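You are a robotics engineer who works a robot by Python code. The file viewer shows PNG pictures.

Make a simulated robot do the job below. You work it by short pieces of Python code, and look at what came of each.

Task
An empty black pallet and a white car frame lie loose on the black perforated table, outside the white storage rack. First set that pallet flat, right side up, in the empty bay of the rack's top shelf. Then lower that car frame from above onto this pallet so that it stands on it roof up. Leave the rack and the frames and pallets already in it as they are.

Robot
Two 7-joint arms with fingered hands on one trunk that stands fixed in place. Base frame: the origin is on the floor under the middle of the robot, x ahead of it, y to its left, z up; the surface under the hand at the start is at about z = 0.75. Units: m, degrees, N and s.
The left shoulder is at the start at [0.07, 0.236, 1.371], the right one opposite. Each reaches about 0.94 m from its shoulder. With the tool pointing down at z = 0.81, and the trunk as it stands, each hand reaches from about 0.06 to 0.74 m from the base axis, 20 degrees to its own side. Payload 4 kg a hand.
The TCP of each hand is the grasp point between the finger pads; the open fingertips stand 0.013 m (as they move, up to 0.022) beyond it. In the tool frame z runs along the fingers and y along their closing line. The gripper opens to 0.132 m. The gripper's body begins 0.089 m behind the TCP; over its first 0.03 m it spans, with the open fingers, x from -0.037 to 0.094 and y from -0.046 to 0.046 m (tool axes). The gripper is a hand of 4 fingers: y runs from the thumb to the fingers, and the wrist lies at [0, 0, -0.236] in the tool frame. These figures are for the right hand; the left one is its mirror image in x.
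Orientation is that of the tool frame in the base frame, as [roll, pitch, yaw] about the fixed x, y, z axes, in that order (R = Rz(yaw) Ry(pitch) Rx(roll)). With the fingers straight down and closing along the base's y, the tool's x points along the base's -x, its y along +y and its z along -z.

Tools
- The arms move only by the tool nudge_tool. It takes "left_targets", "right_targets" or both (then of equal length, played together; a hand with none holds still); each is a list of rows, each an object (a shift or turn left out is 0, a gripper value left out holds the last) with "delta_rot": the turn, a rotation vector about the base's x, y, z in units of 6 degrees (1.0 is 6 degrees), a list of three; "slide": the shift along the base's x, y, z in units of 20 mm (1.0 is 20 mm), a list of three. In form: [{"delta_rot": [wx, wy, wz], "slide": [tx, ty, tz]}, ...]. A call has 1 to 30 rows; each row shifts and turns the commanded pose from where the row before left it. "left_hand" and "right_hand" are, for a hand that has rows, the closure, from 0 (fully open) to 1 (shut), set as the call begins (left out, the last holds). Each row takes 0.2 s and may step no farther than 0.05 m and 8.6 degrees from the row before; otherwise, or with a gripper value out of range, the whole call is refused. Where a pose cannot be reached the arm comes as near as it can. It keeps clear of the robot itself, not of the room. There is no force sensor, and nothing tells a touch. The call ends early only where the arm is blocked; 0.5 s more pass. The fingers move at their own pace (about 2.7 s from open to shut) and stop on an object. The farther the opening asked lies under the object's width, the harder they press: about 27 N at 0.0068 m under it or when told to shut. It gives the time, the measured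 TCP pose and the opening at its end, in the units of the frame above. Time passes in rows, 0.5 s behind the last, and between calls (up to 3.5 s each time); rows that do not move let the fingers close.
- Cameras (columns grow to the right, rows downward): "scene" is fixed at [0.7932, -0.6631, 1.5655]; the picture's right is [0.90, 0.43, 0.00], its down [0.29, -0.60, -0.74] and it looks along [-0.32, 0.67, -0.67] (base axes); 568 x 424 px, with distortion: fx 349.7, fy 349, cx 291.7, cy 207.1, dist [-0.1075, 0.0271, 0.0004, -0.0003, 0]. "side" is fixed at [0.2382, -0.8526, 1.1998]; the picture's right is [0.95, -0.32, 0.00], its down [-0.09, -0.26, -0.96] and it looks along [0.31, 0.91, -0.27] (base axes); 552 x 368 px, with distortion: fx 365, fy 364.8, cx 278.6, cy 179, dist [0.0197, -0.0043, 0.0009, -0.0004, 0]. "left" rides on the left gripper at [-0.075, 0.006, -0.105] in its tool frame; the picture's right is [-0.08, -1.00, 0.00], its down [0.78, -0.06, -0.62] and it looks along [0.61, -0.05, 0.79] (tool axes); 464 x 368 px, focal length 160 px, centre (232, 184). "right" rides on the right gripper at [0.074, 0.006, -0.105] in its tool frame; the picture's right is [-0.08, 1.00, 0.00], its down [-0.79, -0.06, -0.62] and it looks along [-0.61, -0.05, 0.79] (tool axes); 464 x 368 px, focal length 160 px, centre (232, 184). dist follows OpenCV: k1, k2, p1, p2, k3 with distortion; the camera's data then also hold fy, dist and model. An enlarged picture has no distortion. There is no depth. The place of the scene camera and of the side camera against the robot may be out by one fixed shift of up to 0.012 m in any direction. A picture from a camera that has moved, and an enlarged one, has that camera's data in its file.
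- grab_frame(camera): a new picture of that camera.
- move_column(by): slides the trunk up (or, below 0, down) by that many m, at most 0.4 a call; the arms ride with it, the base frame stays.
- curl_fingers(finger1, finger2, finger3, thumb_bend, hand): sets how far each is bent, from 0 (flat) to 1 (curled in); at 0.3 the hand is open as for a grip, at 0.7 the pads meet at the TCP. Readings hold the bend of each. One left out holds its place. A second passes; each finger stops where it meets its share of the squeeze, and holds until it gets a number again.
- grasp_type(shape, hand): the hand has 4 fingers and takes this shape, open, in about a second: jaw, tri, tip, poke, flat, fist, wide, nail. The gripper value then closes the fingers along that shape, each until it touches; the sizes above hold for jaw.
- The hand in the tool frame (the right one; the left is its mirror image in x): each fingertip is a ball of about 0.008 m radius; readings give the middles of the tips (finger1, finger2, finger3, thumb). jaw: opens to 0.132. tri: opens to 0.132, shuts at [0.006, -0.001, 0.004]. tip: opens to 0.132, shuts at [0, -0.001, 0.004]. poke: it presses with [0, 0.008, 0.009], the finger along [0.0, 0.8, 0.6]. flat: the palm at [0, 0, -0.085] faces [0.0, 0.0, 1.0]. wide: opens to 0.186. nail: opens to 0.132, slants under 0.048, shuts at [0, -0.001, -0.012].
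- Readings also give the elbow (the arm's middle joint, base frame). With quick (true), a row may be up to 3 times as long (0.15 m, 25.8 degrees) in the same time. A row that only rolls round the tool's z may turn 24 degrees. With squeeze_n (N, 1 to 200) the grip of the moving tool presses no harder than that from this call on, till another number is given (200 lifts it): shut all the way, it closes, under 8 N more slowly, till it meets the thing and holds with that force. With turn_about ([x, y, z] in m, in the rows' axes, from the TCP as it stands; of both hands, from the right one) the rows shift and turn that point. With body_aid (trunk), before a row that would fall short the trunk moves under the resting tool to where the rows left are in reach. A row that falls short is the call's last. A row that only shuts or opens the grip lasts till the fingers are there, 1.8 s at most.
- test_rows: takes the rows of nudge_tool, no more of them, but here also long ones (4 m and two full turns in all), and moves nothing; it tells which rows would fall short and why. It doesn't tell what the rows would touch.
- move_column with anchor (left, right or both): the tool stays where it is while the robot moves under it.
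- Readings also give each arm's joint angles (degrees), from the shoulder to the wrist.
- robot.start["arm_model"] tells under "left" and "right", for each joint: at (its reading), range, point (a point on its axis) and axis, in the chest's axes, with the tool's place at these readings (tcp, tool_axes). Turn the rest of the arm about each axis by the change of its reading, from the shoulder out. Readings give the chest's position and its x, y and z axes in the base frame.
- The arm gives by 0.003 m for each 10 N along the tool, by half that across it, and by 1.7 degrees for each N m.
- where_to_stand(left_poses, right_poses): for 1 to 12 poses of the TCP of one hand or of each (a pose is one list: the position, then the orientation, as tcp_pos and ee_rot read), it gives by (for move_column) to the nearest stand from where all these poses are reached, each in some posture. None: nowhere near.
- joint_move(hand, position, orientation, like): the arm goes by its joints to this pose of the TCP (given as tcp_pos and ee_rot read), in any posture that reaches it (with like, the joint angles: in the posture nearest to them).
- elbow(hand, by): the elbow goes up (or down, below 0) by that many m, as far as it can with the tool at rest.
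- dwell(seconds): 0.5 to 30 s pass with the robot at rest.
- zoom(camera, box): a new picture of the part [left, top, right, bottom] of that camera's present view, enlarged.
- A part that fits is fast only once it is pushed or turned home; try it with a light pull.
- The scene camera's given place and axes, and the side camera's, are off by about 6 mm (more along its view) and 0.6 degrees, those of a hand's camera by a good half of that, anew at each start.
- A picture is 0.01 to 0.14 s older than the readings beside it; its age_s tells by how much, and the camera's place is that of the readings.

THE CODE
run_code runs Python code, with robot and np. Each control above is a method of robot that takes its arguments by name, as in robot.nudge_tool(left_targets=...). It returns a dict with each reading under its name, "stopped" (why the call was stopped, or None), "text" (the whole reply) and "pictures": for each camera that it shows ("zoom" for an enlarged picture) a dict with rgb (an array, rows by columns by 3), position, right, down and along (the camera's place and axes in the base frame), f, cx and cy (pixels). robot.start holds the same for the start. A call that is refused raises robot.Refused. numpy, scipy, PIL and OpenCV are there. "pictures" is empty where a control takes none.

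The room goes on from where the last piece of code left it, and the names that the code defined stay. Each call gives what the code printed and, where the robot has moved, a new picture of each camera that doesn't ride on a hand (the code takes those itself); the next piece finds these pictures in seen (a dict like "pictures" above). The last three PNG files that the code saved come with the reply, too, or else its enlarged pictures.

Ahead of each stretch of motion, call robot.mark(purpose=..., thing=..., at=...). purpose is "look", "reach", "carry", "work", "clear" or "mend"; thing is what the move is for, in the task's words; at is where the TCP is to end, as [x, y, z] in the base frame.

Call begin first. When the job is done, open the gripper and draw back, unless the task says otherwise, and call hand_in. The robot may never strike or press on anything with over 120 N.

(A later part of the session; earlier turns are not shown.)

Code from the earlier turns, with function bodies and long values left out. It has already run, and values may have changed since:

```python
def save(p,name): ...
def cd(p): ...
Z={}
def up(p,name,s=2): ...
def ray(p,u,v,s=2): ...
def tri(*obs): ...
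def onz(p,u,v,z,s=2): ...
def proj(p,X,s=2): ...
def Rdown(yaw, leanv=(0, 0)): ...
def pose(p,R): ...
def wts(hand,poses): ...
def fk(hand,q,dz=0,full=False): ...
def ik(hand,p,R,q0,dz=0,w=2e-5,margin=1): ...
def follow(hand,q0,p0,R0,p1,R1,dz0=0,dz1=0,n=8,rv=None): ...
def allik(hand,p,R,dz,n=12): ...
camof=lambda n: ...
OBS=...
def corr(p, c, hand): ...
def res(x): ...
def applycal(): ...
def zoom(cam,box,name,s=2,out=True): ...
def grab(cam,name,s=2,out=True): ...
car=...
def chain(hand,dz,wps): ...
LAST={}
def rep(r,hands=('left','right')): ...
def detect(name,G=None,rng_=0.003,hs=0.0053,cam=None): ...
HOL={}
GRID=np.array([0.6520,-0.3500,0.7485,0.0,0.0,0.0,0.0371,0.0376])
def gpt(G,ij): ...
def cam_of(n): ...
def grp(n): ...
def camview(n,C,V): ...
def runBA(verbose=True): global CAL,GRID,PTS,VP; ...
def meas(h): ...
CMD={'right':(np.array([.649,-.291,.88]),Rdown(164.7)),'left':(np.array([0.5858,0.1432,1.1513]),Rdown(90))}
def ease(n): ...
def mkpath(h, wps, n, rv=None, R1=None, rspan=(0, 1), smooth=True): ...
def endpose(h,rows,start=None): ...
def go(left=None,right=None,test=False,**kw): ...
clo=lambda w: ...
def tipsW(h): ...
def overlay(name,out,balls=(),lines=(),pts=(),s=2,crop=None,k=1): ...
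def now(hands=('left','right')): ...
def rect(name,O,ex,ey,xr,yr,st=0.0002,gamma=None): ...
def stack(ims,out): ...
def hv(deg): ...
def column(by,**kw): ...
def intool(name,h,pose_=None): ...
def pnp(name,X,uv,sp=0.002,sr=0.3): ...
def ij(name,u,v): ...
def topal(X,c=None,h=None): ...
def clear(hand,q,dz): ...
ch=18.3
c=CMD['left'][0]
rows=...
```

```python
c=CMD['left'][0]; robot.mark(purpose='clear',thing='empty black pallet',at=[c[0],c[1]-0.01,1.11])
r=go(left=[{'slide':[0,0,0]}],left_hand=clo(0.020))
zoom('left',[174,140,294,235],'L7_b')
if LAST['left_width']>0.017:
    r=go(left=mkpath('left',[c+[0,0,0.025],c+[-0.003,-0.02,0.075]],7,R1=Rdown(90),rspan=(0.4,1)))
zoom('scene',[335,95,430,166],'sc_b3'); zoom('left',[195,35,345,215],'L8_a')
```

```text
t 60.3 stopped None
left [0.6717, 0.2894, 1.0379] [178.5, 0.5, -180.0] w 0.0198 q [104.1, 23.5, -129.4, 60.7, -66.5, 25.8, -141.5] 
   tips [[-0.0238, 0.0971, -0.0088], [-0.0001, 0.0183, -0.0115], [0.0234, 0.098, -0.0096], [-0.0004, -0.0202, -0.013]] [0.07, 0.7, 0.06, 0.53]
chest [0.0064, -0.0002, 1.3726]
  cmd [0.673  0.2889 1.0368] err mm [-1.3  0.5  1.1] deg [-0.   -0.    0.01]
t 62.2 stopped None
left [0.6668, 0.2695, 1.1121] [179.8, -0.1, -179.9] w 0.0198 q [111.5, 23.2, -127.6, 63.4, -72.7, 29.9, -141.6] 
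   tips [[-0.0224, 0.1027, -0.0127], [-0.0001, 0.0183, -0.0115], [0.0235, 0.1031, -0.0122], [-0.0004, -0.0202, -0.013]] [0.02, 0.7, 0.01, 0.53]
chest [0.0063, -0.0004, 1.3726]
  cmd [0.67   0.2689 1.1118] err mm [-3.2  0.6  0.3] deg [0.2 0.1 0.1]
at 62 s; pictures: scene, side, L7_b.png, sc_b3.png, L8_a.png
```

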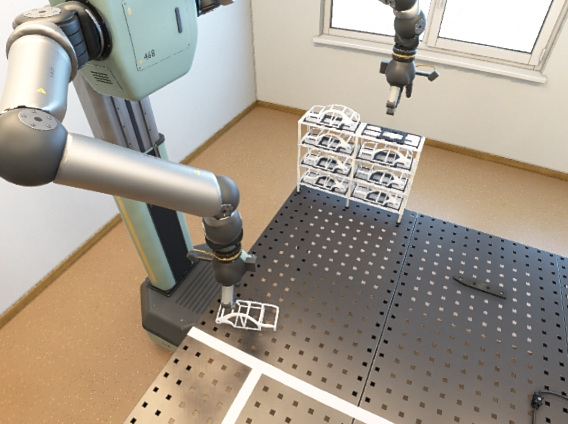

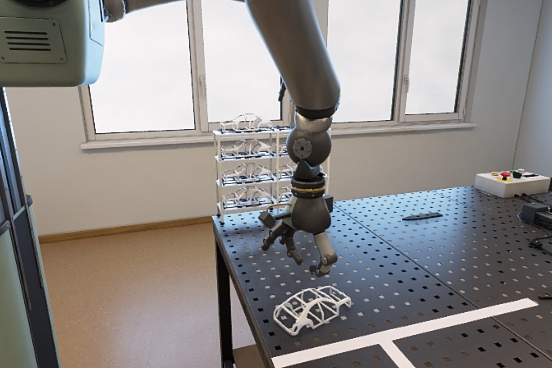

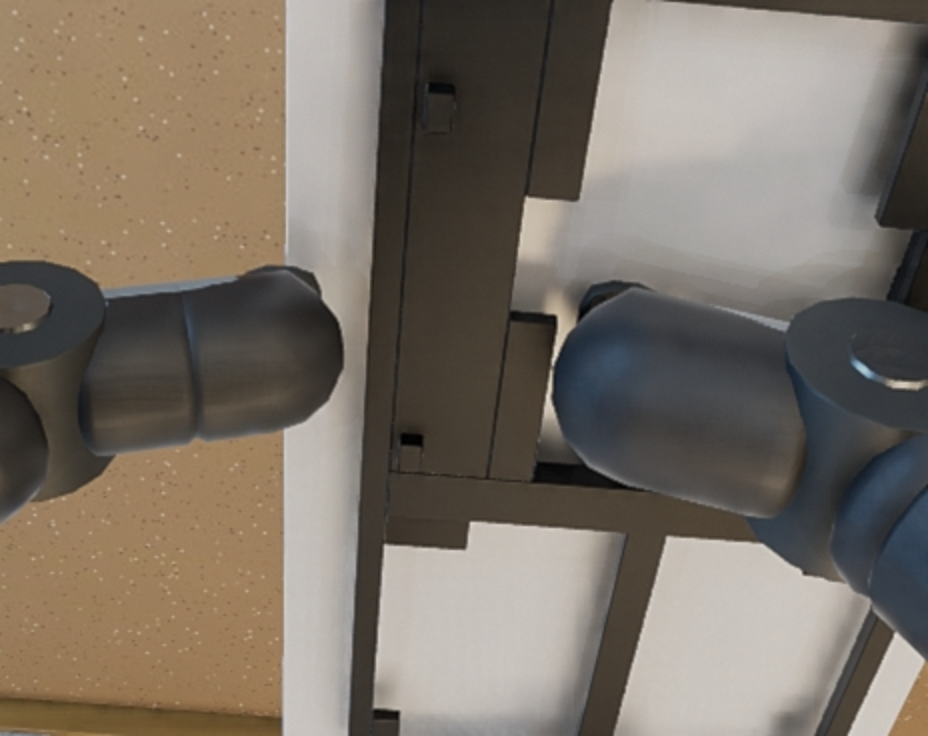

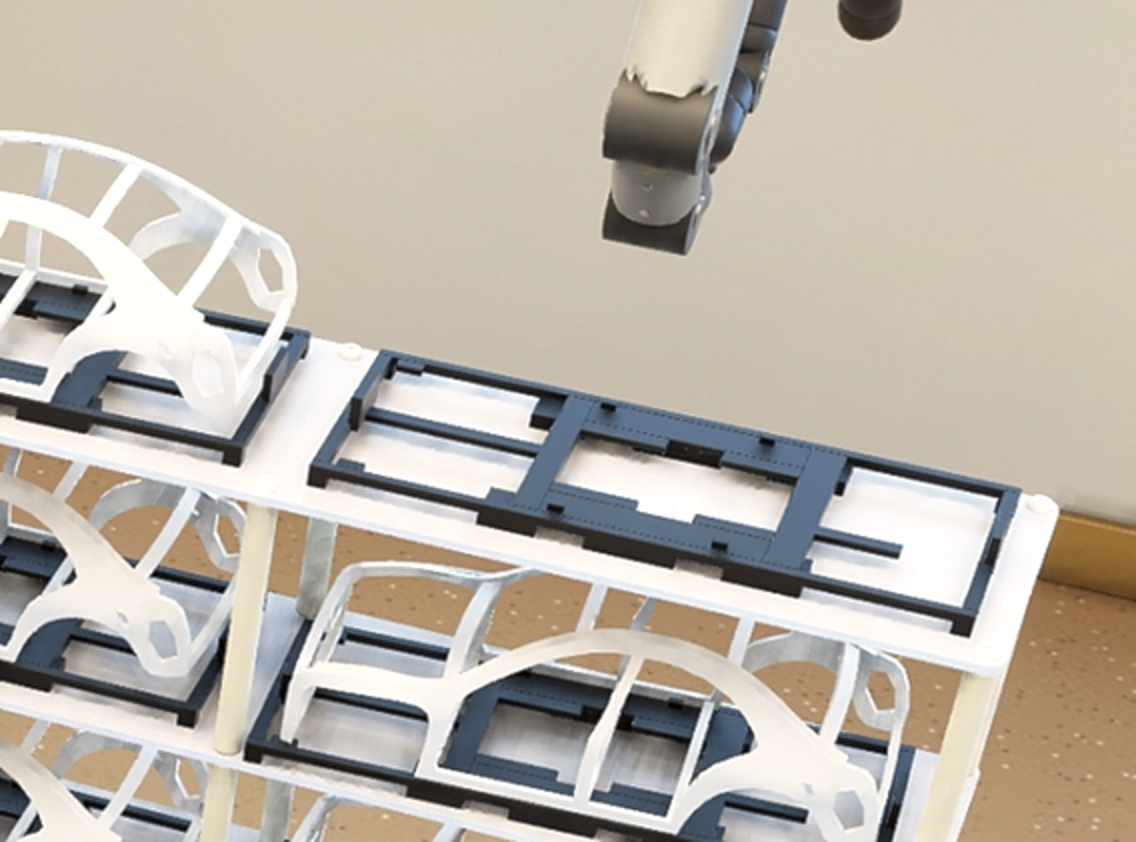

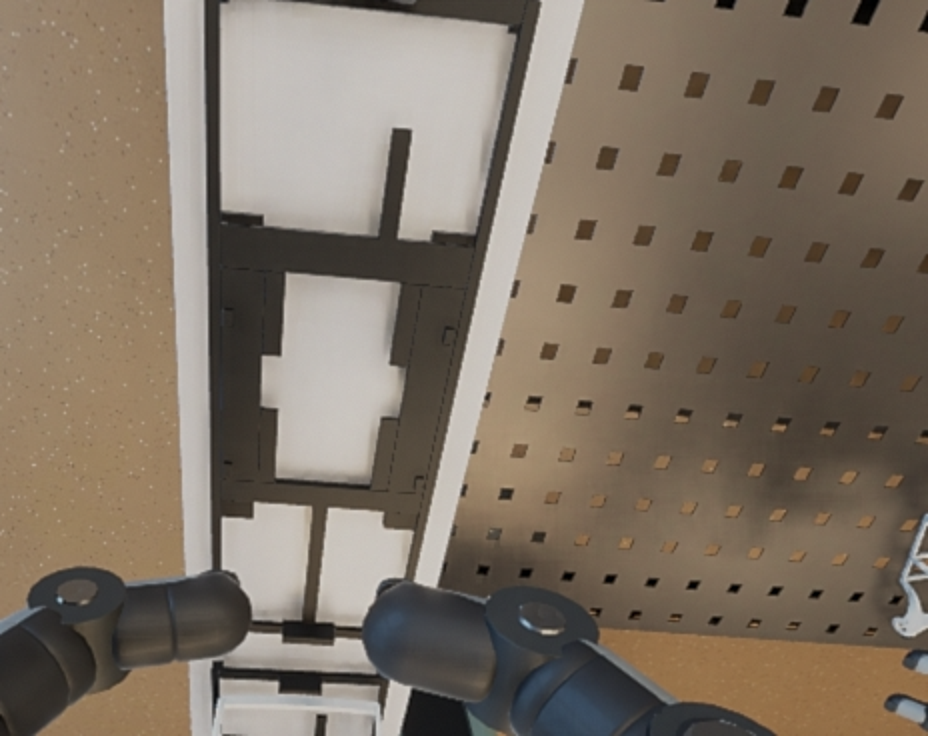

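```python
zoom('left',[195,0,315,95],'L8_r',out=False); zoom('left',[195,90,305,180],'L8_m',out=False); zoom('left',[195,170,285,260],'L8_f',out=False)
zoom('right',[160,60,300,172],'R12_a'); zoom('right',[170,125,290,220],'R12_b'); zoom('left',[205,185,275,262],'L8_nb')
```

```text
at 62 s; pictures: R12_a.png, R12_b.png, L8_nb.png
```

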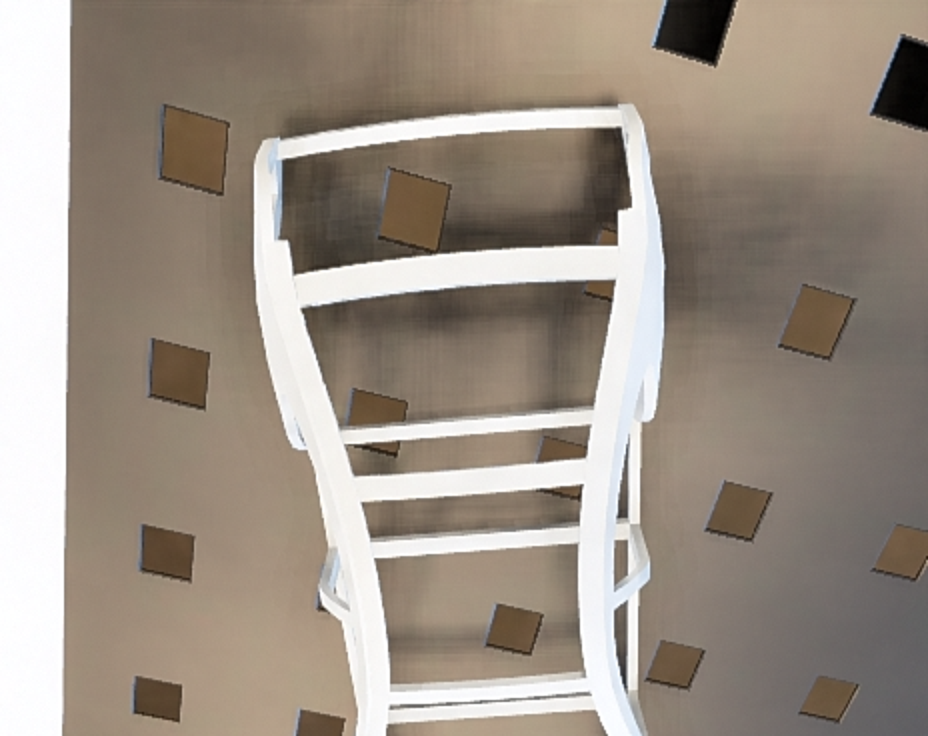

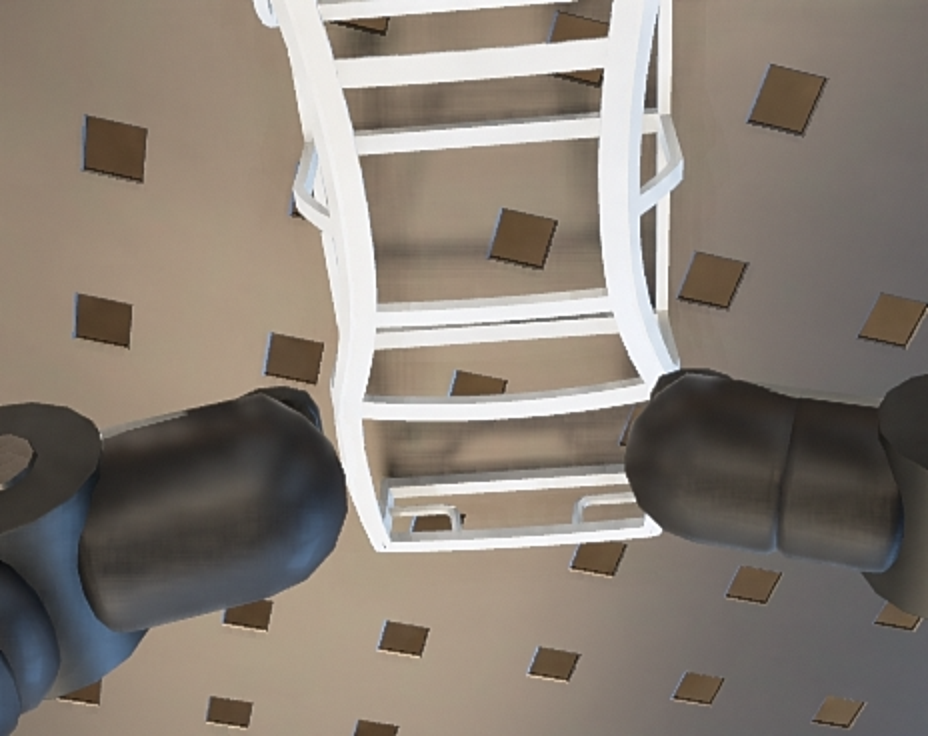

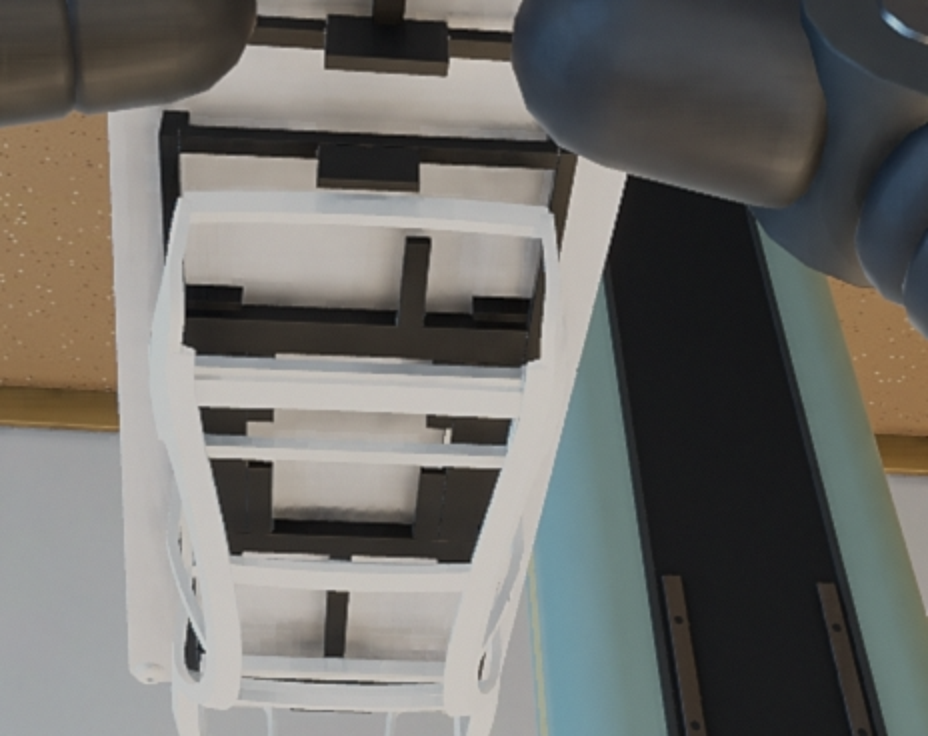

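```python
hs=[(194,149),(415,209),(179,373),(817,321),(167,552),(739,511),(514,629),(675,664),(157,699),(829,698)]
print([ij('R12_a',*h) for h in hs]); dc=pnp('R12_a',gpt(GRID,[ij('R12_a',*h) for h in hs]),hs); Z['R12_b']=corr(Z['R12_b'],dc,True)
CP={k:tri(*o) for k,o in car.items()}
mids=np.array([(CP[a+'_L'][0]+CP[a+'_R'][0])/2 for a in('roofF','roofR','cowl','deck')]); Oc=(mids[0]+mids[1])/2; Oc[2]=GRID[2]; print(Oc)
stack([rect('R12_a',Oc+[0,0,0.003],hv(ch),hv(ch+90),(-.08,.1),(-.04,.04),st=0.00018),rect('R12_a',Oc+[0,0,0.045],hv(ch),hv(ch+90),(-.08,.1),(-.04,.04),st=0.00018)],'o1')
stack([rect('R12_b',Oc+[0,0,0.003],hv(ch),hv(ch+90),(-.08,.1),(-.04,.04),st=0.00018),rect('R0_car',Oc+[0,0,0.003],hv(ch),hv(ch+90),(-.08,.1),(-.04,.04),st=0.00018)],'o2')
```

```text
[array([-6.,  0.]), array([-6.,  1.]), array([-5.,  0.]), array([-6.,  3.]), array([-4.,  0.]), array([-5.,  3.]), array([-4.,  2.]), array([-4.,  3.]), array([-3.,  0.]), array([-4.,  4.])]
pnp R12_a [-0.99  0.47  0.59] [-0.    0.13 -0.03] rms 0.3
[ 0.4783 -0.2893  0.7506]
at 62 s; pictures: o1.png, o2.png
```

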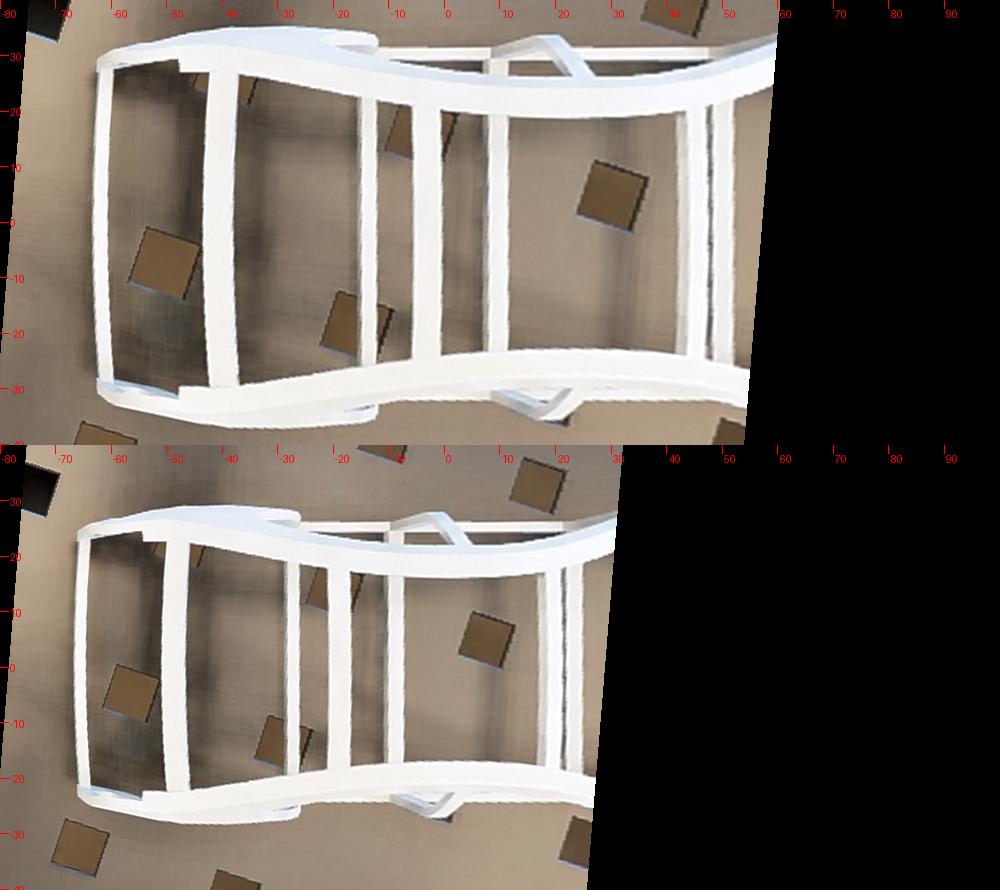

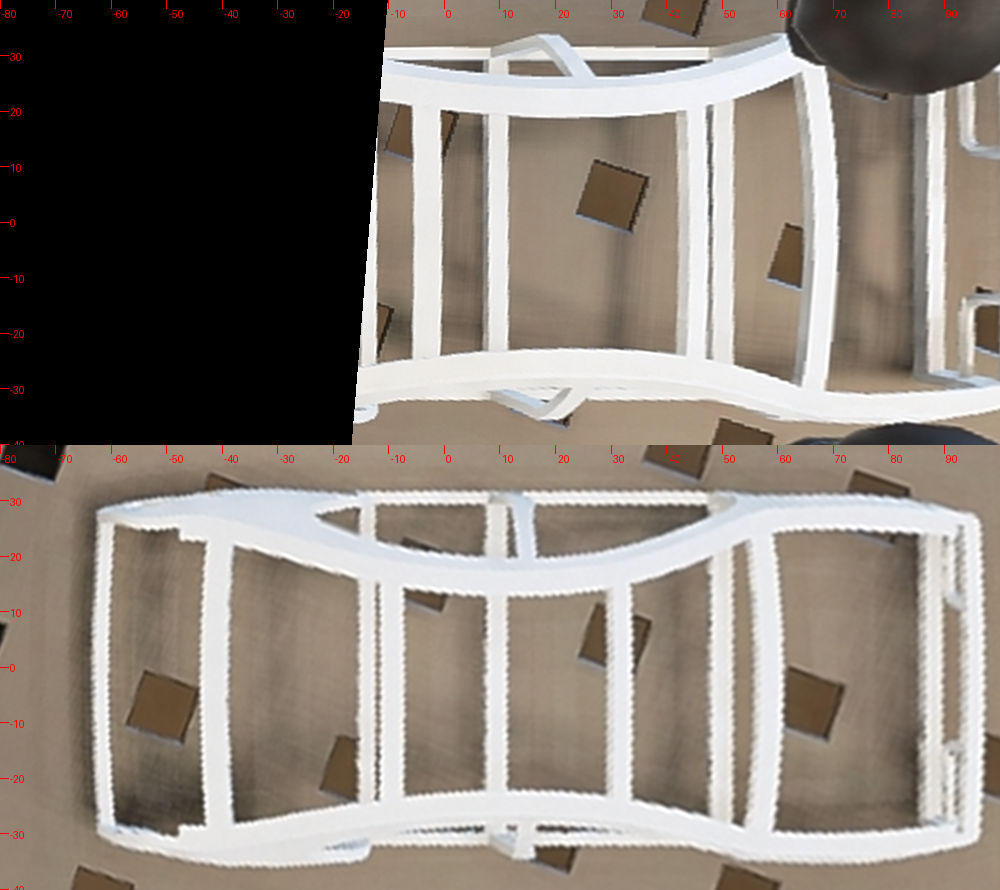

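```python
GC=Oc-0.0065*hv(ch)+0.0008*hv(ch+90)
robot.mark(purpose='reach',thing='white car frame',at=[GC[0],GC[1],0.7955])
r=robot.grasp_type(shape='jaw',hand='right'); rep(r,('right',))
r=go(right=mkpath('right',[[GC[0],GC[1],0.7955]],7,R1=Rdown(ch+90)),right_hand=clo(0.066),squeeze_n=8)
zoom('right',[150,105,330,250],'R13_b'); zoom('side',[268,262,372,339],'si_c1')
print([topal(t,Oc,ch) for t in tipsW('right')])
```

```text
t 63.1 stopped None
right [0.4711, -0.2905, 0.8548] [179.7, 0.2, -161.9] w 0.1254 q [85.0, 47.0, -121.8, 99.2, -55.0, -8.8, 32.3] 
   tips [[0.0223, 0.0747, 0.0054], [-0.0004, 0.0688, 0.0056], [-0.0234, 0.0751, 0.0048], [-0.0002, -0.0712, 0.0048]] [0.29, 0.33, 0.29, 0.33]
chest [0.0063, -0.0002, 1.3726]
t 65.1 stopped None
right [0.4699, -0.2903, 0.7981] [179.7, 0.1, -161.8] w 0.0687 q [77.6, 43.5, -122.3, 91.3, -49.0, -9.9, 28.8] 
   tips [[0.0231, 0.0397, 0.0049], [0.0002, 0.0403, 0.0047], [-0.0231, 0.0415, 0.0053], [0.0002, -0.0449, 0.004]] [0.5, 0.5, 0.5, 0.48]
chest [0.0064, -0.0001, 1.3726]
  cmd [ 0.4719 -0.2906  0.7955] err mm [-2.   0.3  2.6] deg [ 0.32 -0.   -0.1 ]
[array([-31.3,  41.5,  42.8]), array([-8.4, 42. , 43. ]), array([14.9, 43.2, 42.5]), array([ -8.6, -43.2,  43.3])]
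at 65 s; pictures: scene, side, R13_b.png, si_c1.png
```

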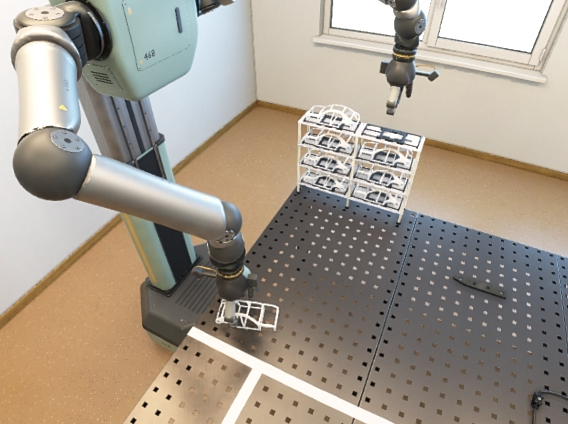

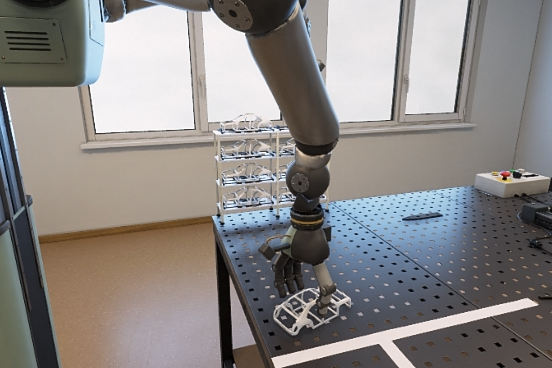

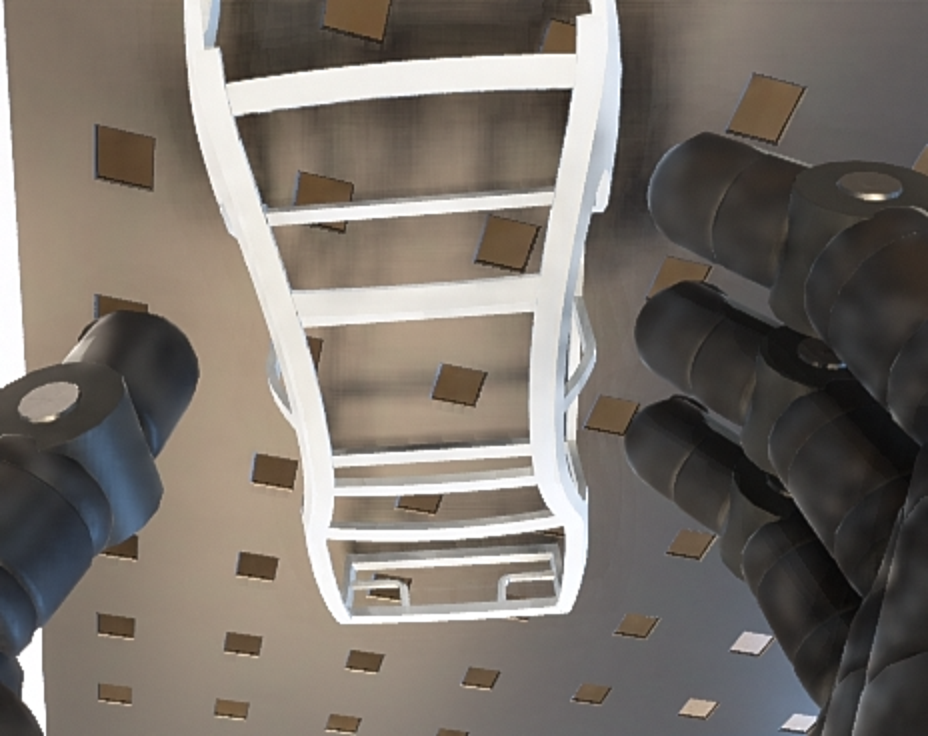

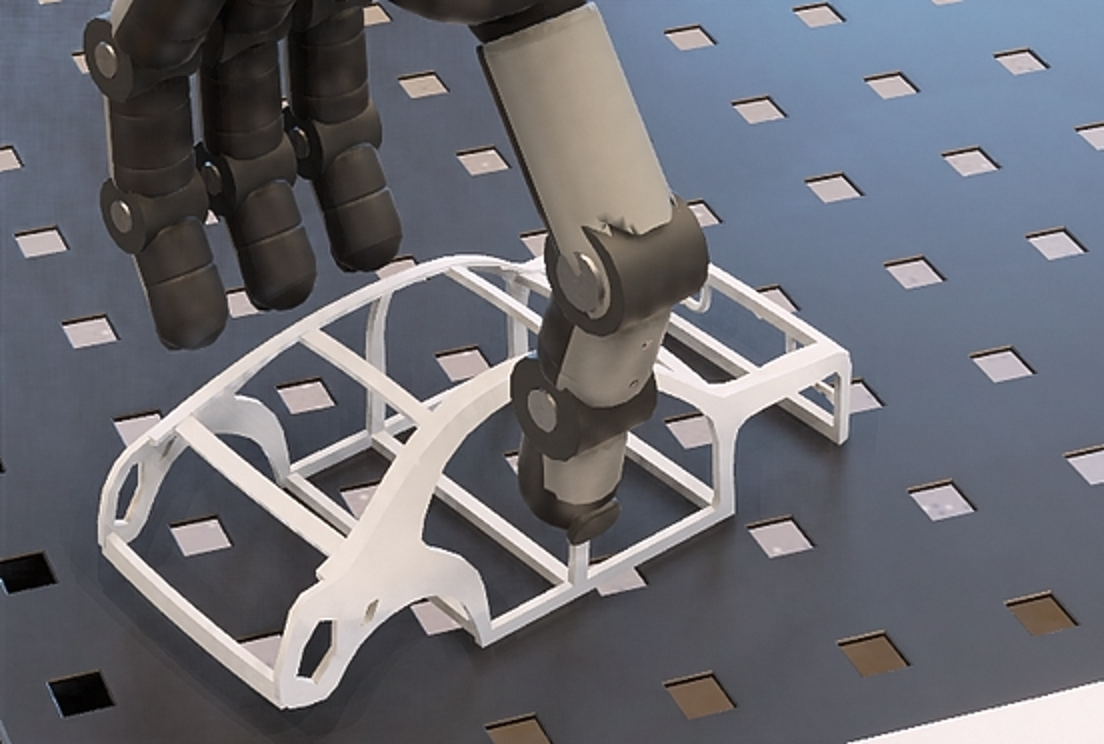

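```python
hs=[(124,156),(766,108),(507,243),(459,385),(611,414),(274,471),(257,566),(690,544),(116,626),(243,644),(365,661),(480,678),(636,626),(591,693)]
pnp('R13_b',gpt(GRID,[ij('R13_b',*h) for h in hs]),hs)
for a,b in[((706,190),(188,311)),((686,329),(278,273)),((670,440),(364,236)),((141,368),(566,481))]:
    X,e=tri(('R13_b',*a),('si_c1',*b)); print(topal(X,Oc,ch),np.round(np.array(e)*1000,1))
T=tipsW('right'); overlay('R13_b','o1',[(t,0.0077) for t in T[:3]]+[(T[3],0.0093)]); overlay('si_c1','o2',[(t,0.0077) for t in T[:3]]+[(T[3],0.0093)])
```

```text
pnp R13_b [0.84 0.25 0.91] [ 0.13  0.11 -0.09] rms 0.47
[-31.3  41.2  41.9] [0.2 0.2]
[-8.2 41.1 41.8] [0.1 0.1]
[14.8 41.1 41.8] [0.1 0.1]
[ -8.3 -45.3  42.2] [0.4 0.4]
at 65 s; pictures: o1.png, o2.png
```

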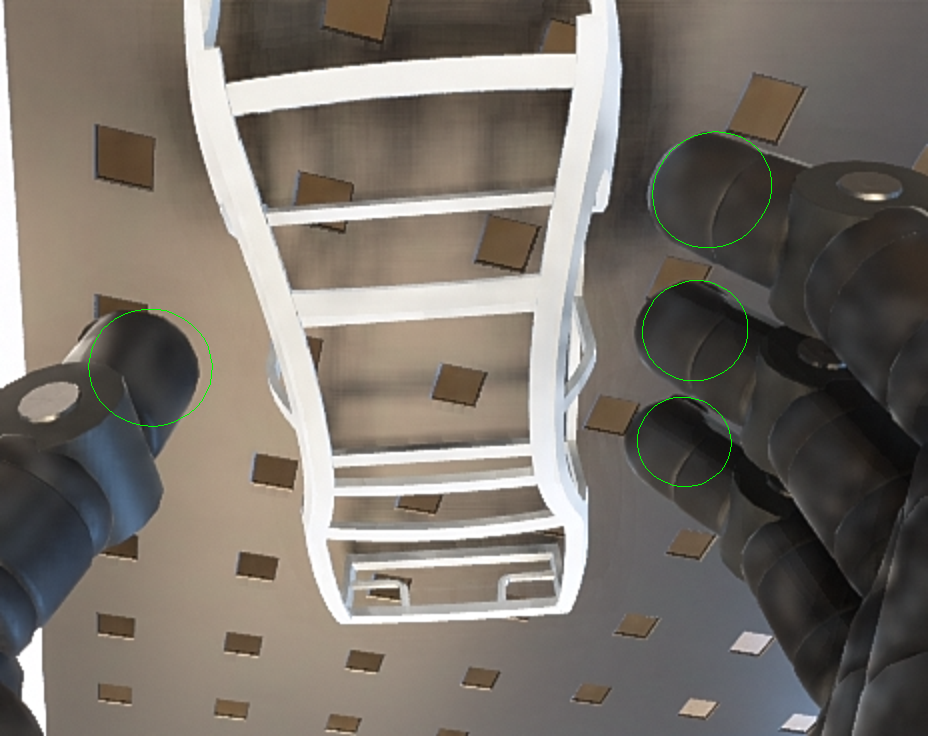

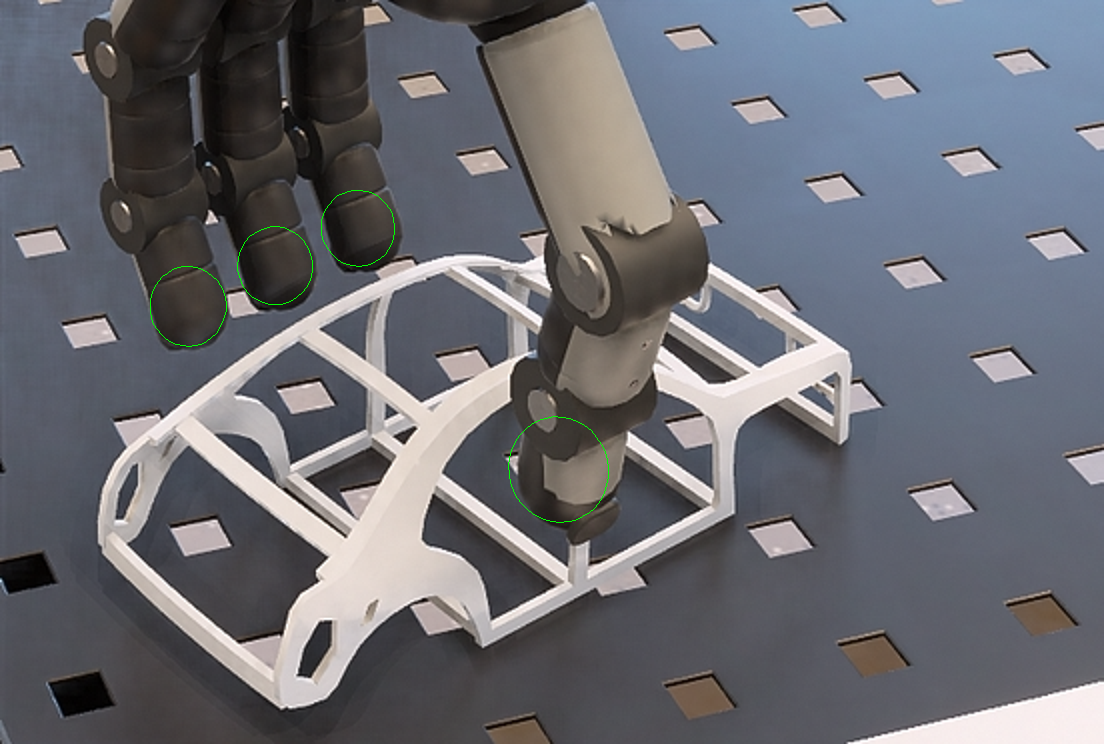

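```python
d=0.002*hv(ch)+0.0012*hv(ch+90)+[0,0,-0.0018]
r=go(right=[{'slide':(d/0.02).tolist()}]+[{'slide':[0,0,0]}]*4,right_hand=1.0,squeeze_n=8)
zoom('right',[150,105,330,250],'R14_b'); zoom('side',[268,262,372,339],'si_c2')
print([topal(t,Oc,ch) for t in tipsW('right')])
```

```text
t 66.6 stopped None
right [0.4724, -0.2901, 0.7946] [179.8, 0.2, -162.0] w 0.0441 q [77.5, 43.1, -122.2, 90.8, -49.0, -9.7, 28.7] 
   tips [[0.0235, 0.0278, 0.0066], [0.0006, 0.026, 0.006], [-0.023, 0.0287, 0.0048], [0.0003, -0.0364, 0.0044]] [0.58, 0.59, 0.58, 0.54]
chest [0.0063, -0.0001, 1.3726]
  cmd [ 0.4734 -0.2888  0.7937] err mm [-1.  -1.3  0.9] deg [ 0.25 -0.13 -0.3 ]
[array([-29.2,  29.1,  37.4]), array([-6.3, 27.1, 38.1]), array([17.3, 29.7, 39.4]), array([ -6.3, -35.3,  39.5])]
at 67 s; pictures: scene, side, R14_b.png, si_c2.png
```

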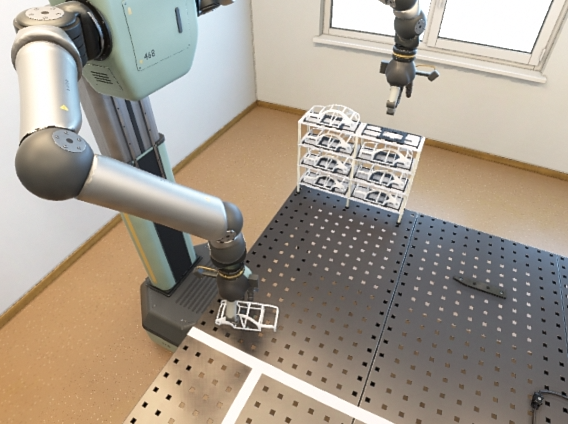

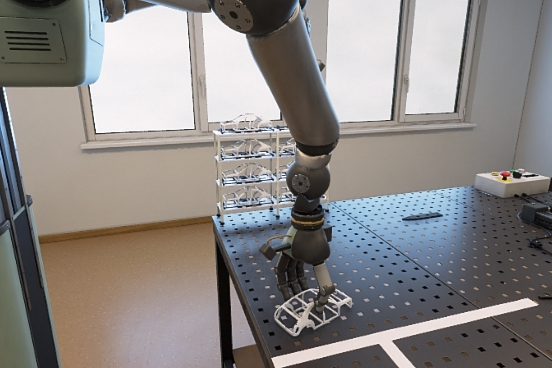

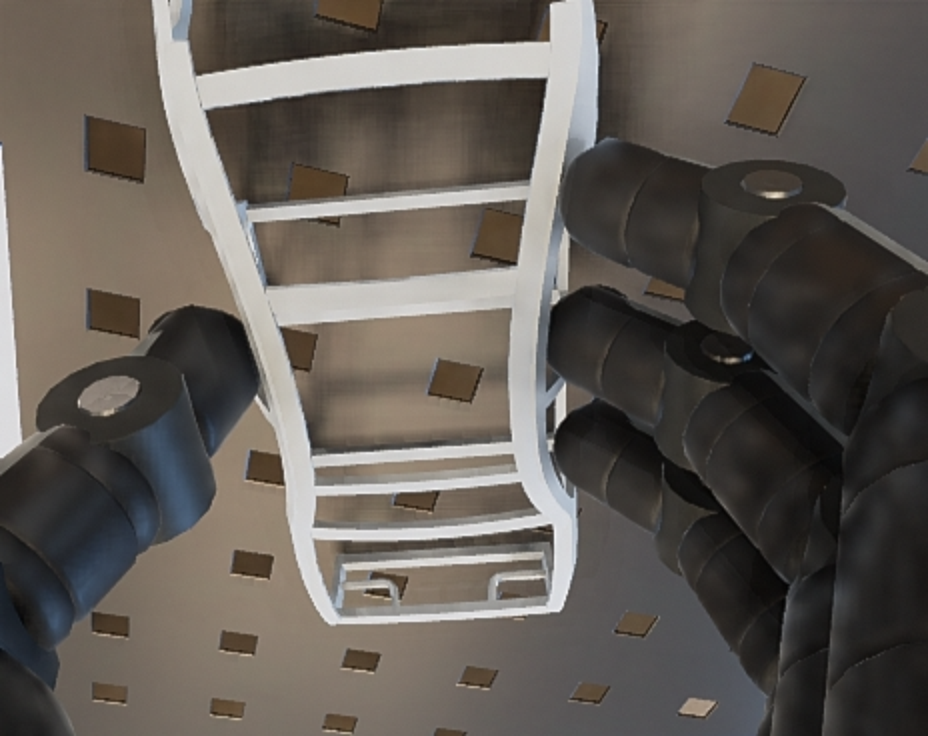

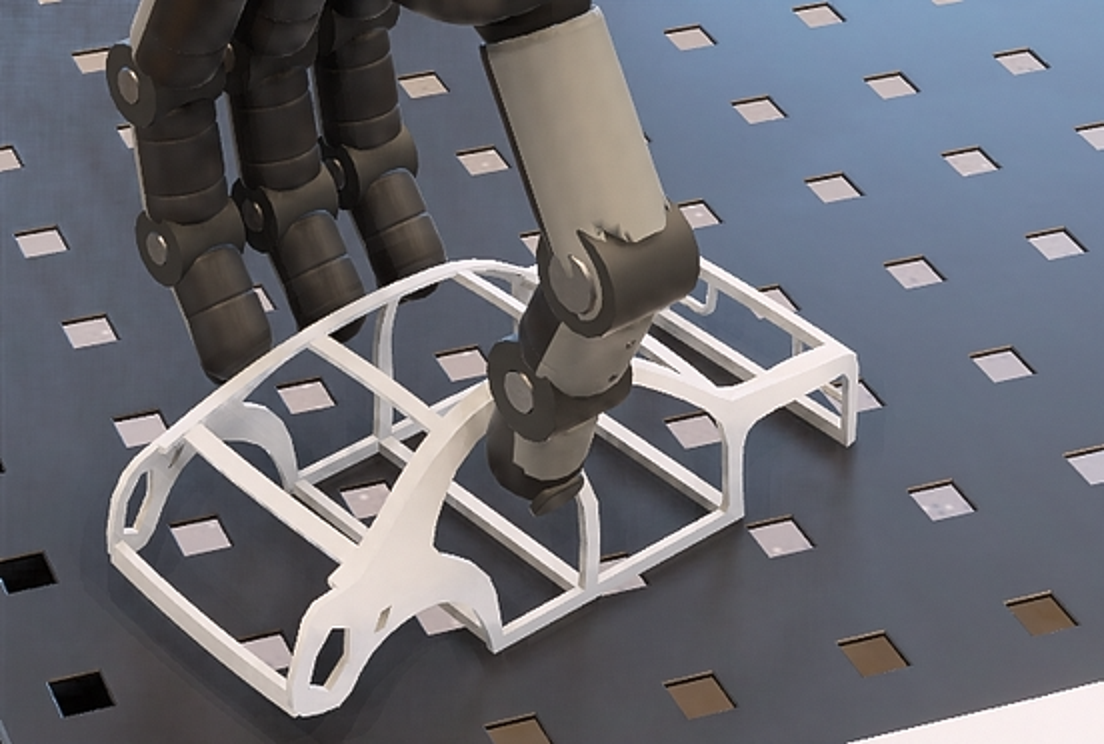

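```python
robot.mark(purpose='carry',thing='white car frame',at=[0.5365,-0.03,0.794])
r=go(right=[{'slide':[0,0,d/0.02]} for d in(0.003,0.005,0.007)])
zoom('right',[150,105,330,250],'R15_b'); zoom('side',[268,262,372,339],'si_c3')
```

```text
t 68.2 stopped None
right [0.4721, -0.2897, 0.8108] [179.8, 0.2, -162.0] w 0.0427 q [79.0, 44.3, -121.6, 93.1, -50.8, -9.9, 29.5] 
   tips [[0.0234, 0.0267, 0.0057], [-0.0001, 0.0262, 0.0051], [-0.0228, 0.0276, 0.0047], [0.0006, -0.0343, 0.0038]] [0.58, 0.59, 0.58, 0.55]
chest [0.0063, -0.0002, 1.3726]
  cmd [ 0.4734 -0.2888  0.8087] err mm [-1.3 -0.9  2.1] deg [ 0.25 -0.13 -0.3 ]
at 68 s; pictures: scene, side, R15_b.png, si_c3.png
```

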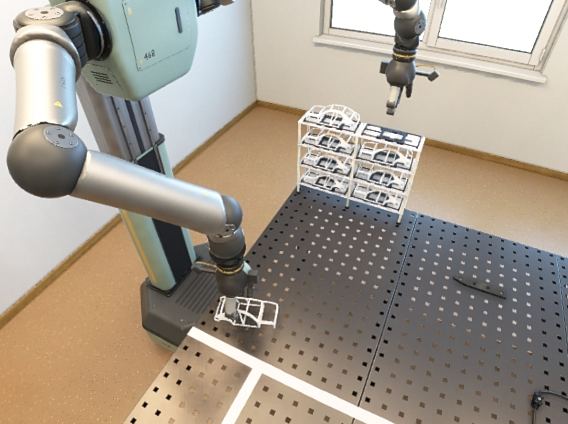

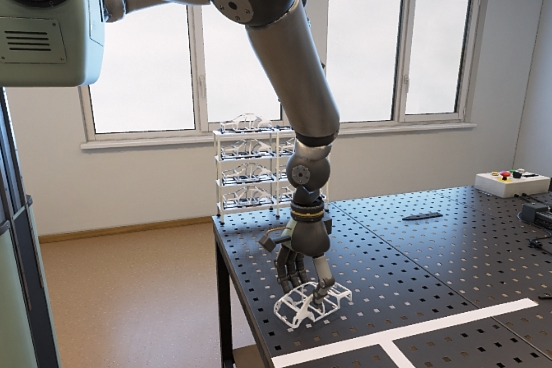

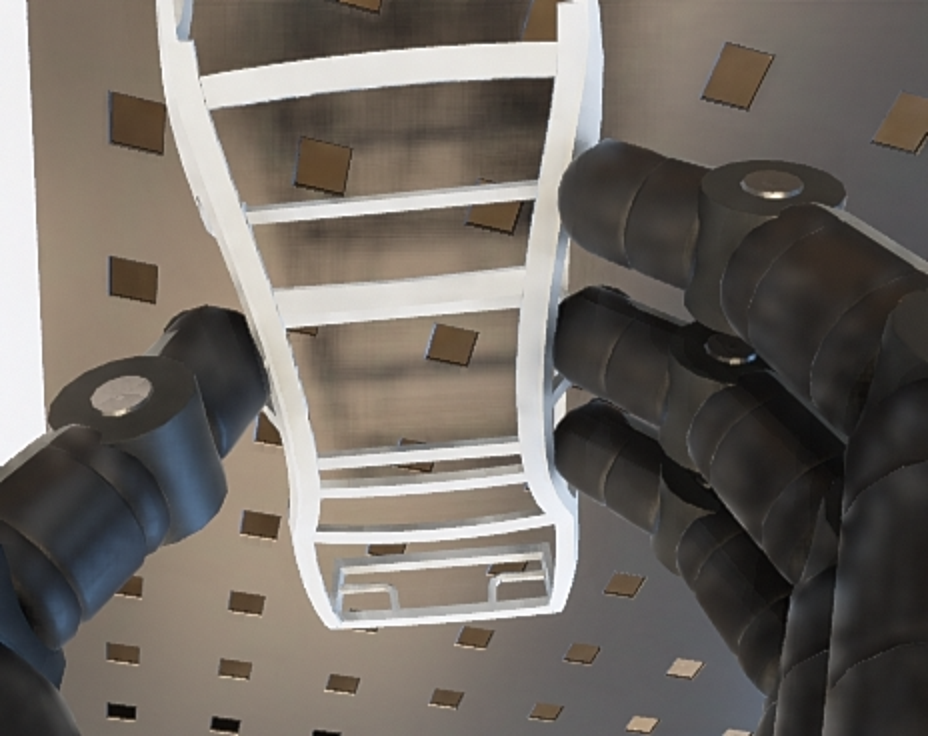

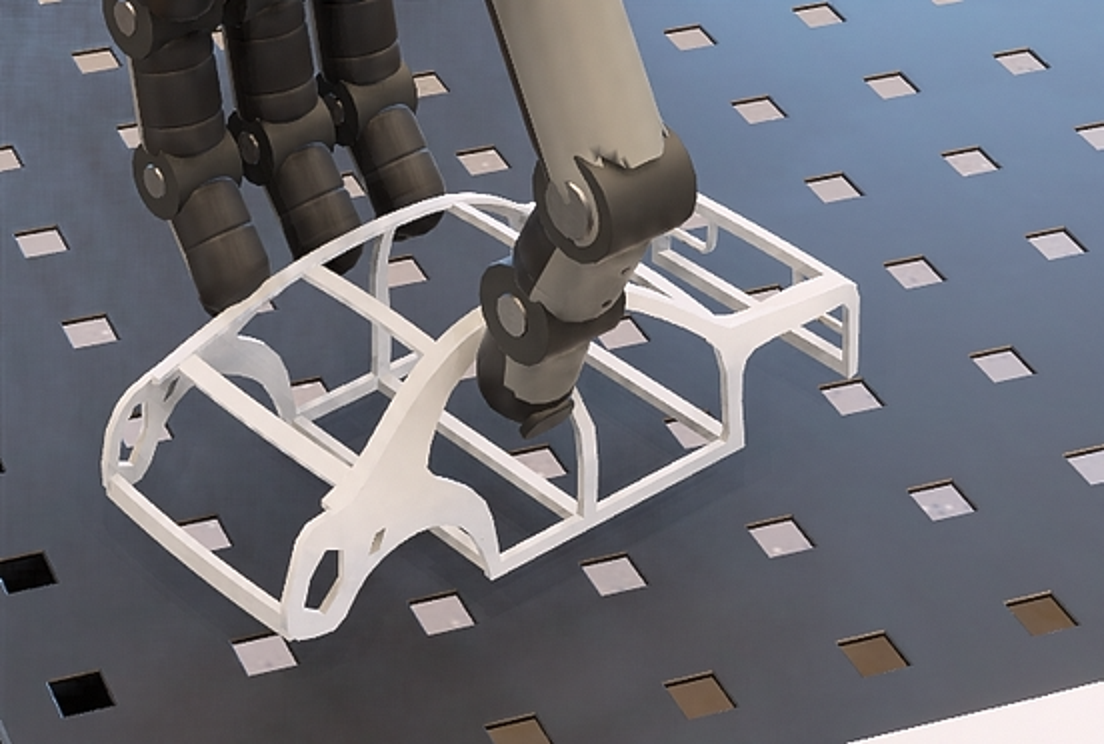

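```python
c=CMD['right'][0]
rows=mkpath('right',[[c[0]+0.003,c[1]+0.015,0.83],[0.533,-0.045,0.83],[0.5365,-0.03,0.801]],22,rv=np.array([0,0,np.radians(180-ch+0.5)]),rspan=(0,0.93))
go(right=rows,test=True)
r=go(right=rows)
zoom('right',[150,105,330,250],'R16_b'); zoom('side',[245,215,337,277],'si_c4')
```

```text
right_targets 22 max step 0.018 7.9
every row is in reach
right fingertips at the last pose, as now bent (base frame): [[0.559, -0.057, 0.797], [0.536, -0.056, 0.797], [0.513, -0.057, 0.797], [0.536, 0.004, 0.799]]
t 73.2 stopped None
right [0.5348, -0.0287, 0.8026] [-180.0, 0.1, 0.3] w 0.0428 q [80.8, 0.8, -128.8, 67.0, -50.4, 5.3, -108.9] 
   tips [[0.0234, 0.0267, 0.0057], [-0.0001, 0.0262, 0.0051], [-0.0228, 0.0276, 0.0047], [0.0006, -0.0343, 0.0038]] [0.58, 0.59, 0.58, 0.55]
chest [0.0053, 0.0014, 1.3693]
  cmd [ 0.5365 -0.03    0.801 ] err mm [-1.7  1.3  1.6] deg [-0.   0.1 -0.2]
at 73 s; pictures: scene, side, R16_b.png, si_c4.png
```

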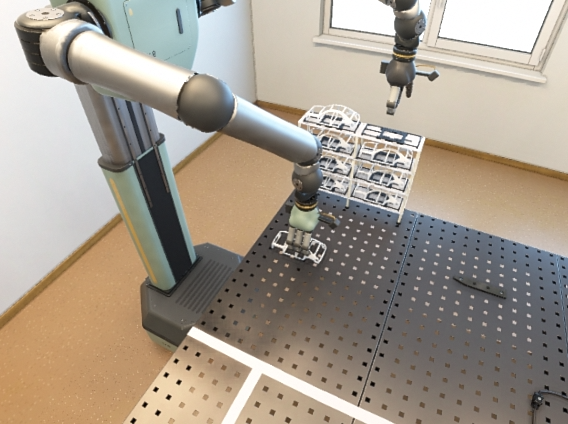

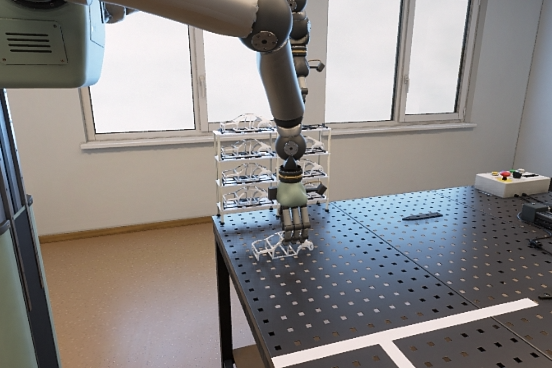

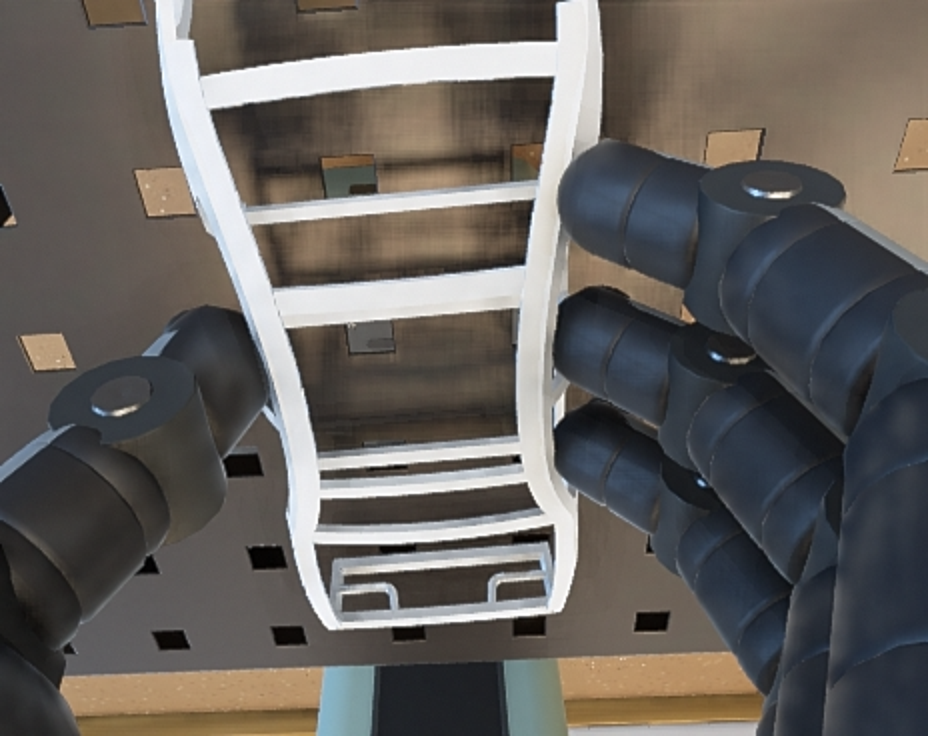

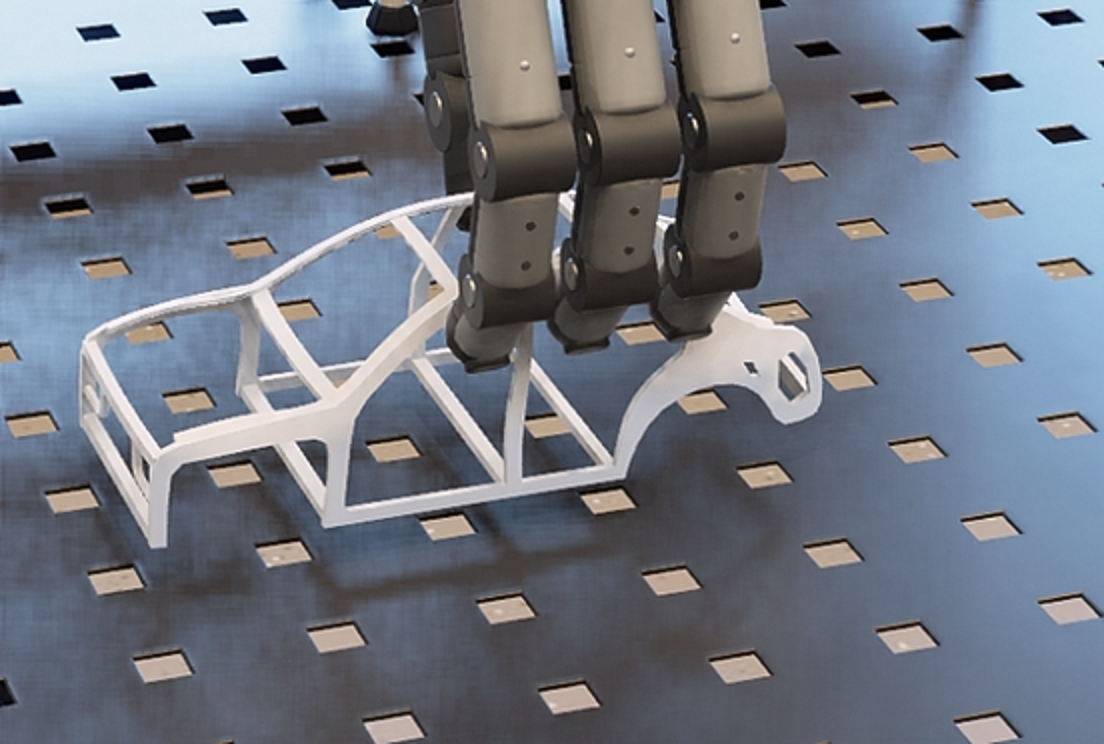

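```python
r=go(right=[{'slide':[0,0,d/0.02]} for d in(-0.004,-0.003,-0.0012)])
zoom('side',[245,215,337,277],'si_c5')
robot.mark(purpose='clear',thing='white car frame',at=[0.28,-0.27,0.90])
r=go(right=[{'slide':[0,0,0]}],right_hand=clo(0.075))
zoom('side',[245,215,337,277],'si_c6'); zoom('right',[150,105,330,250],'R17_b')
```

```text
t 74.1 stopped None
right [0.5369, -0.0284, 0.7952] [-180.0, 0.0, 0.2] w 0.0428 q [79.8, 0.3, -129.3, 65.4, -49.8, 5.4, -109.5] 
   tips [[0.0234, 0.0267, 0.0057], [-0.0001, 0.0262, 0.0051], [-0.0228, 0.0276, 0.0047], [0.0006, -0.0343, 0.0038]] [0.58, 0.59, 0.58, 0.55]
chest [0.0049, 0.0014, 1.3694]
  cmd [ 0.5365 -0.03    0.7928] err mm [0.4 1.6 2.4] deg [ 0.   0.  -0.3]
t 76.3 stopped None
right [0.5361, -0.0284, 0.7946] [-180.0, 0.1, 0.3] w 0.0753 q [79.7, 0.5, -129.3, 65.6, -49.7, 5.3, -109.5] 
   tips [[0.0235, 0.0456, 0.0044], [-0.0006, 0.0442, 0.0052], [-0.0232, 0.046, 0.0052], [0.0002, -0.0472, 0.0035]] [0.48, 0.47, 0.47, 0.47]
chest [0.0053, 0.0014, 1.3693]
  cmd [ 0.5365 -0.03    0.7928] err mm [-0.4  1.6  1.8] deg [-0.   0.1 -0.2]
at 76 s; pictures: scene, side, si_c5.png, si_c6.png, R17_b.png
```

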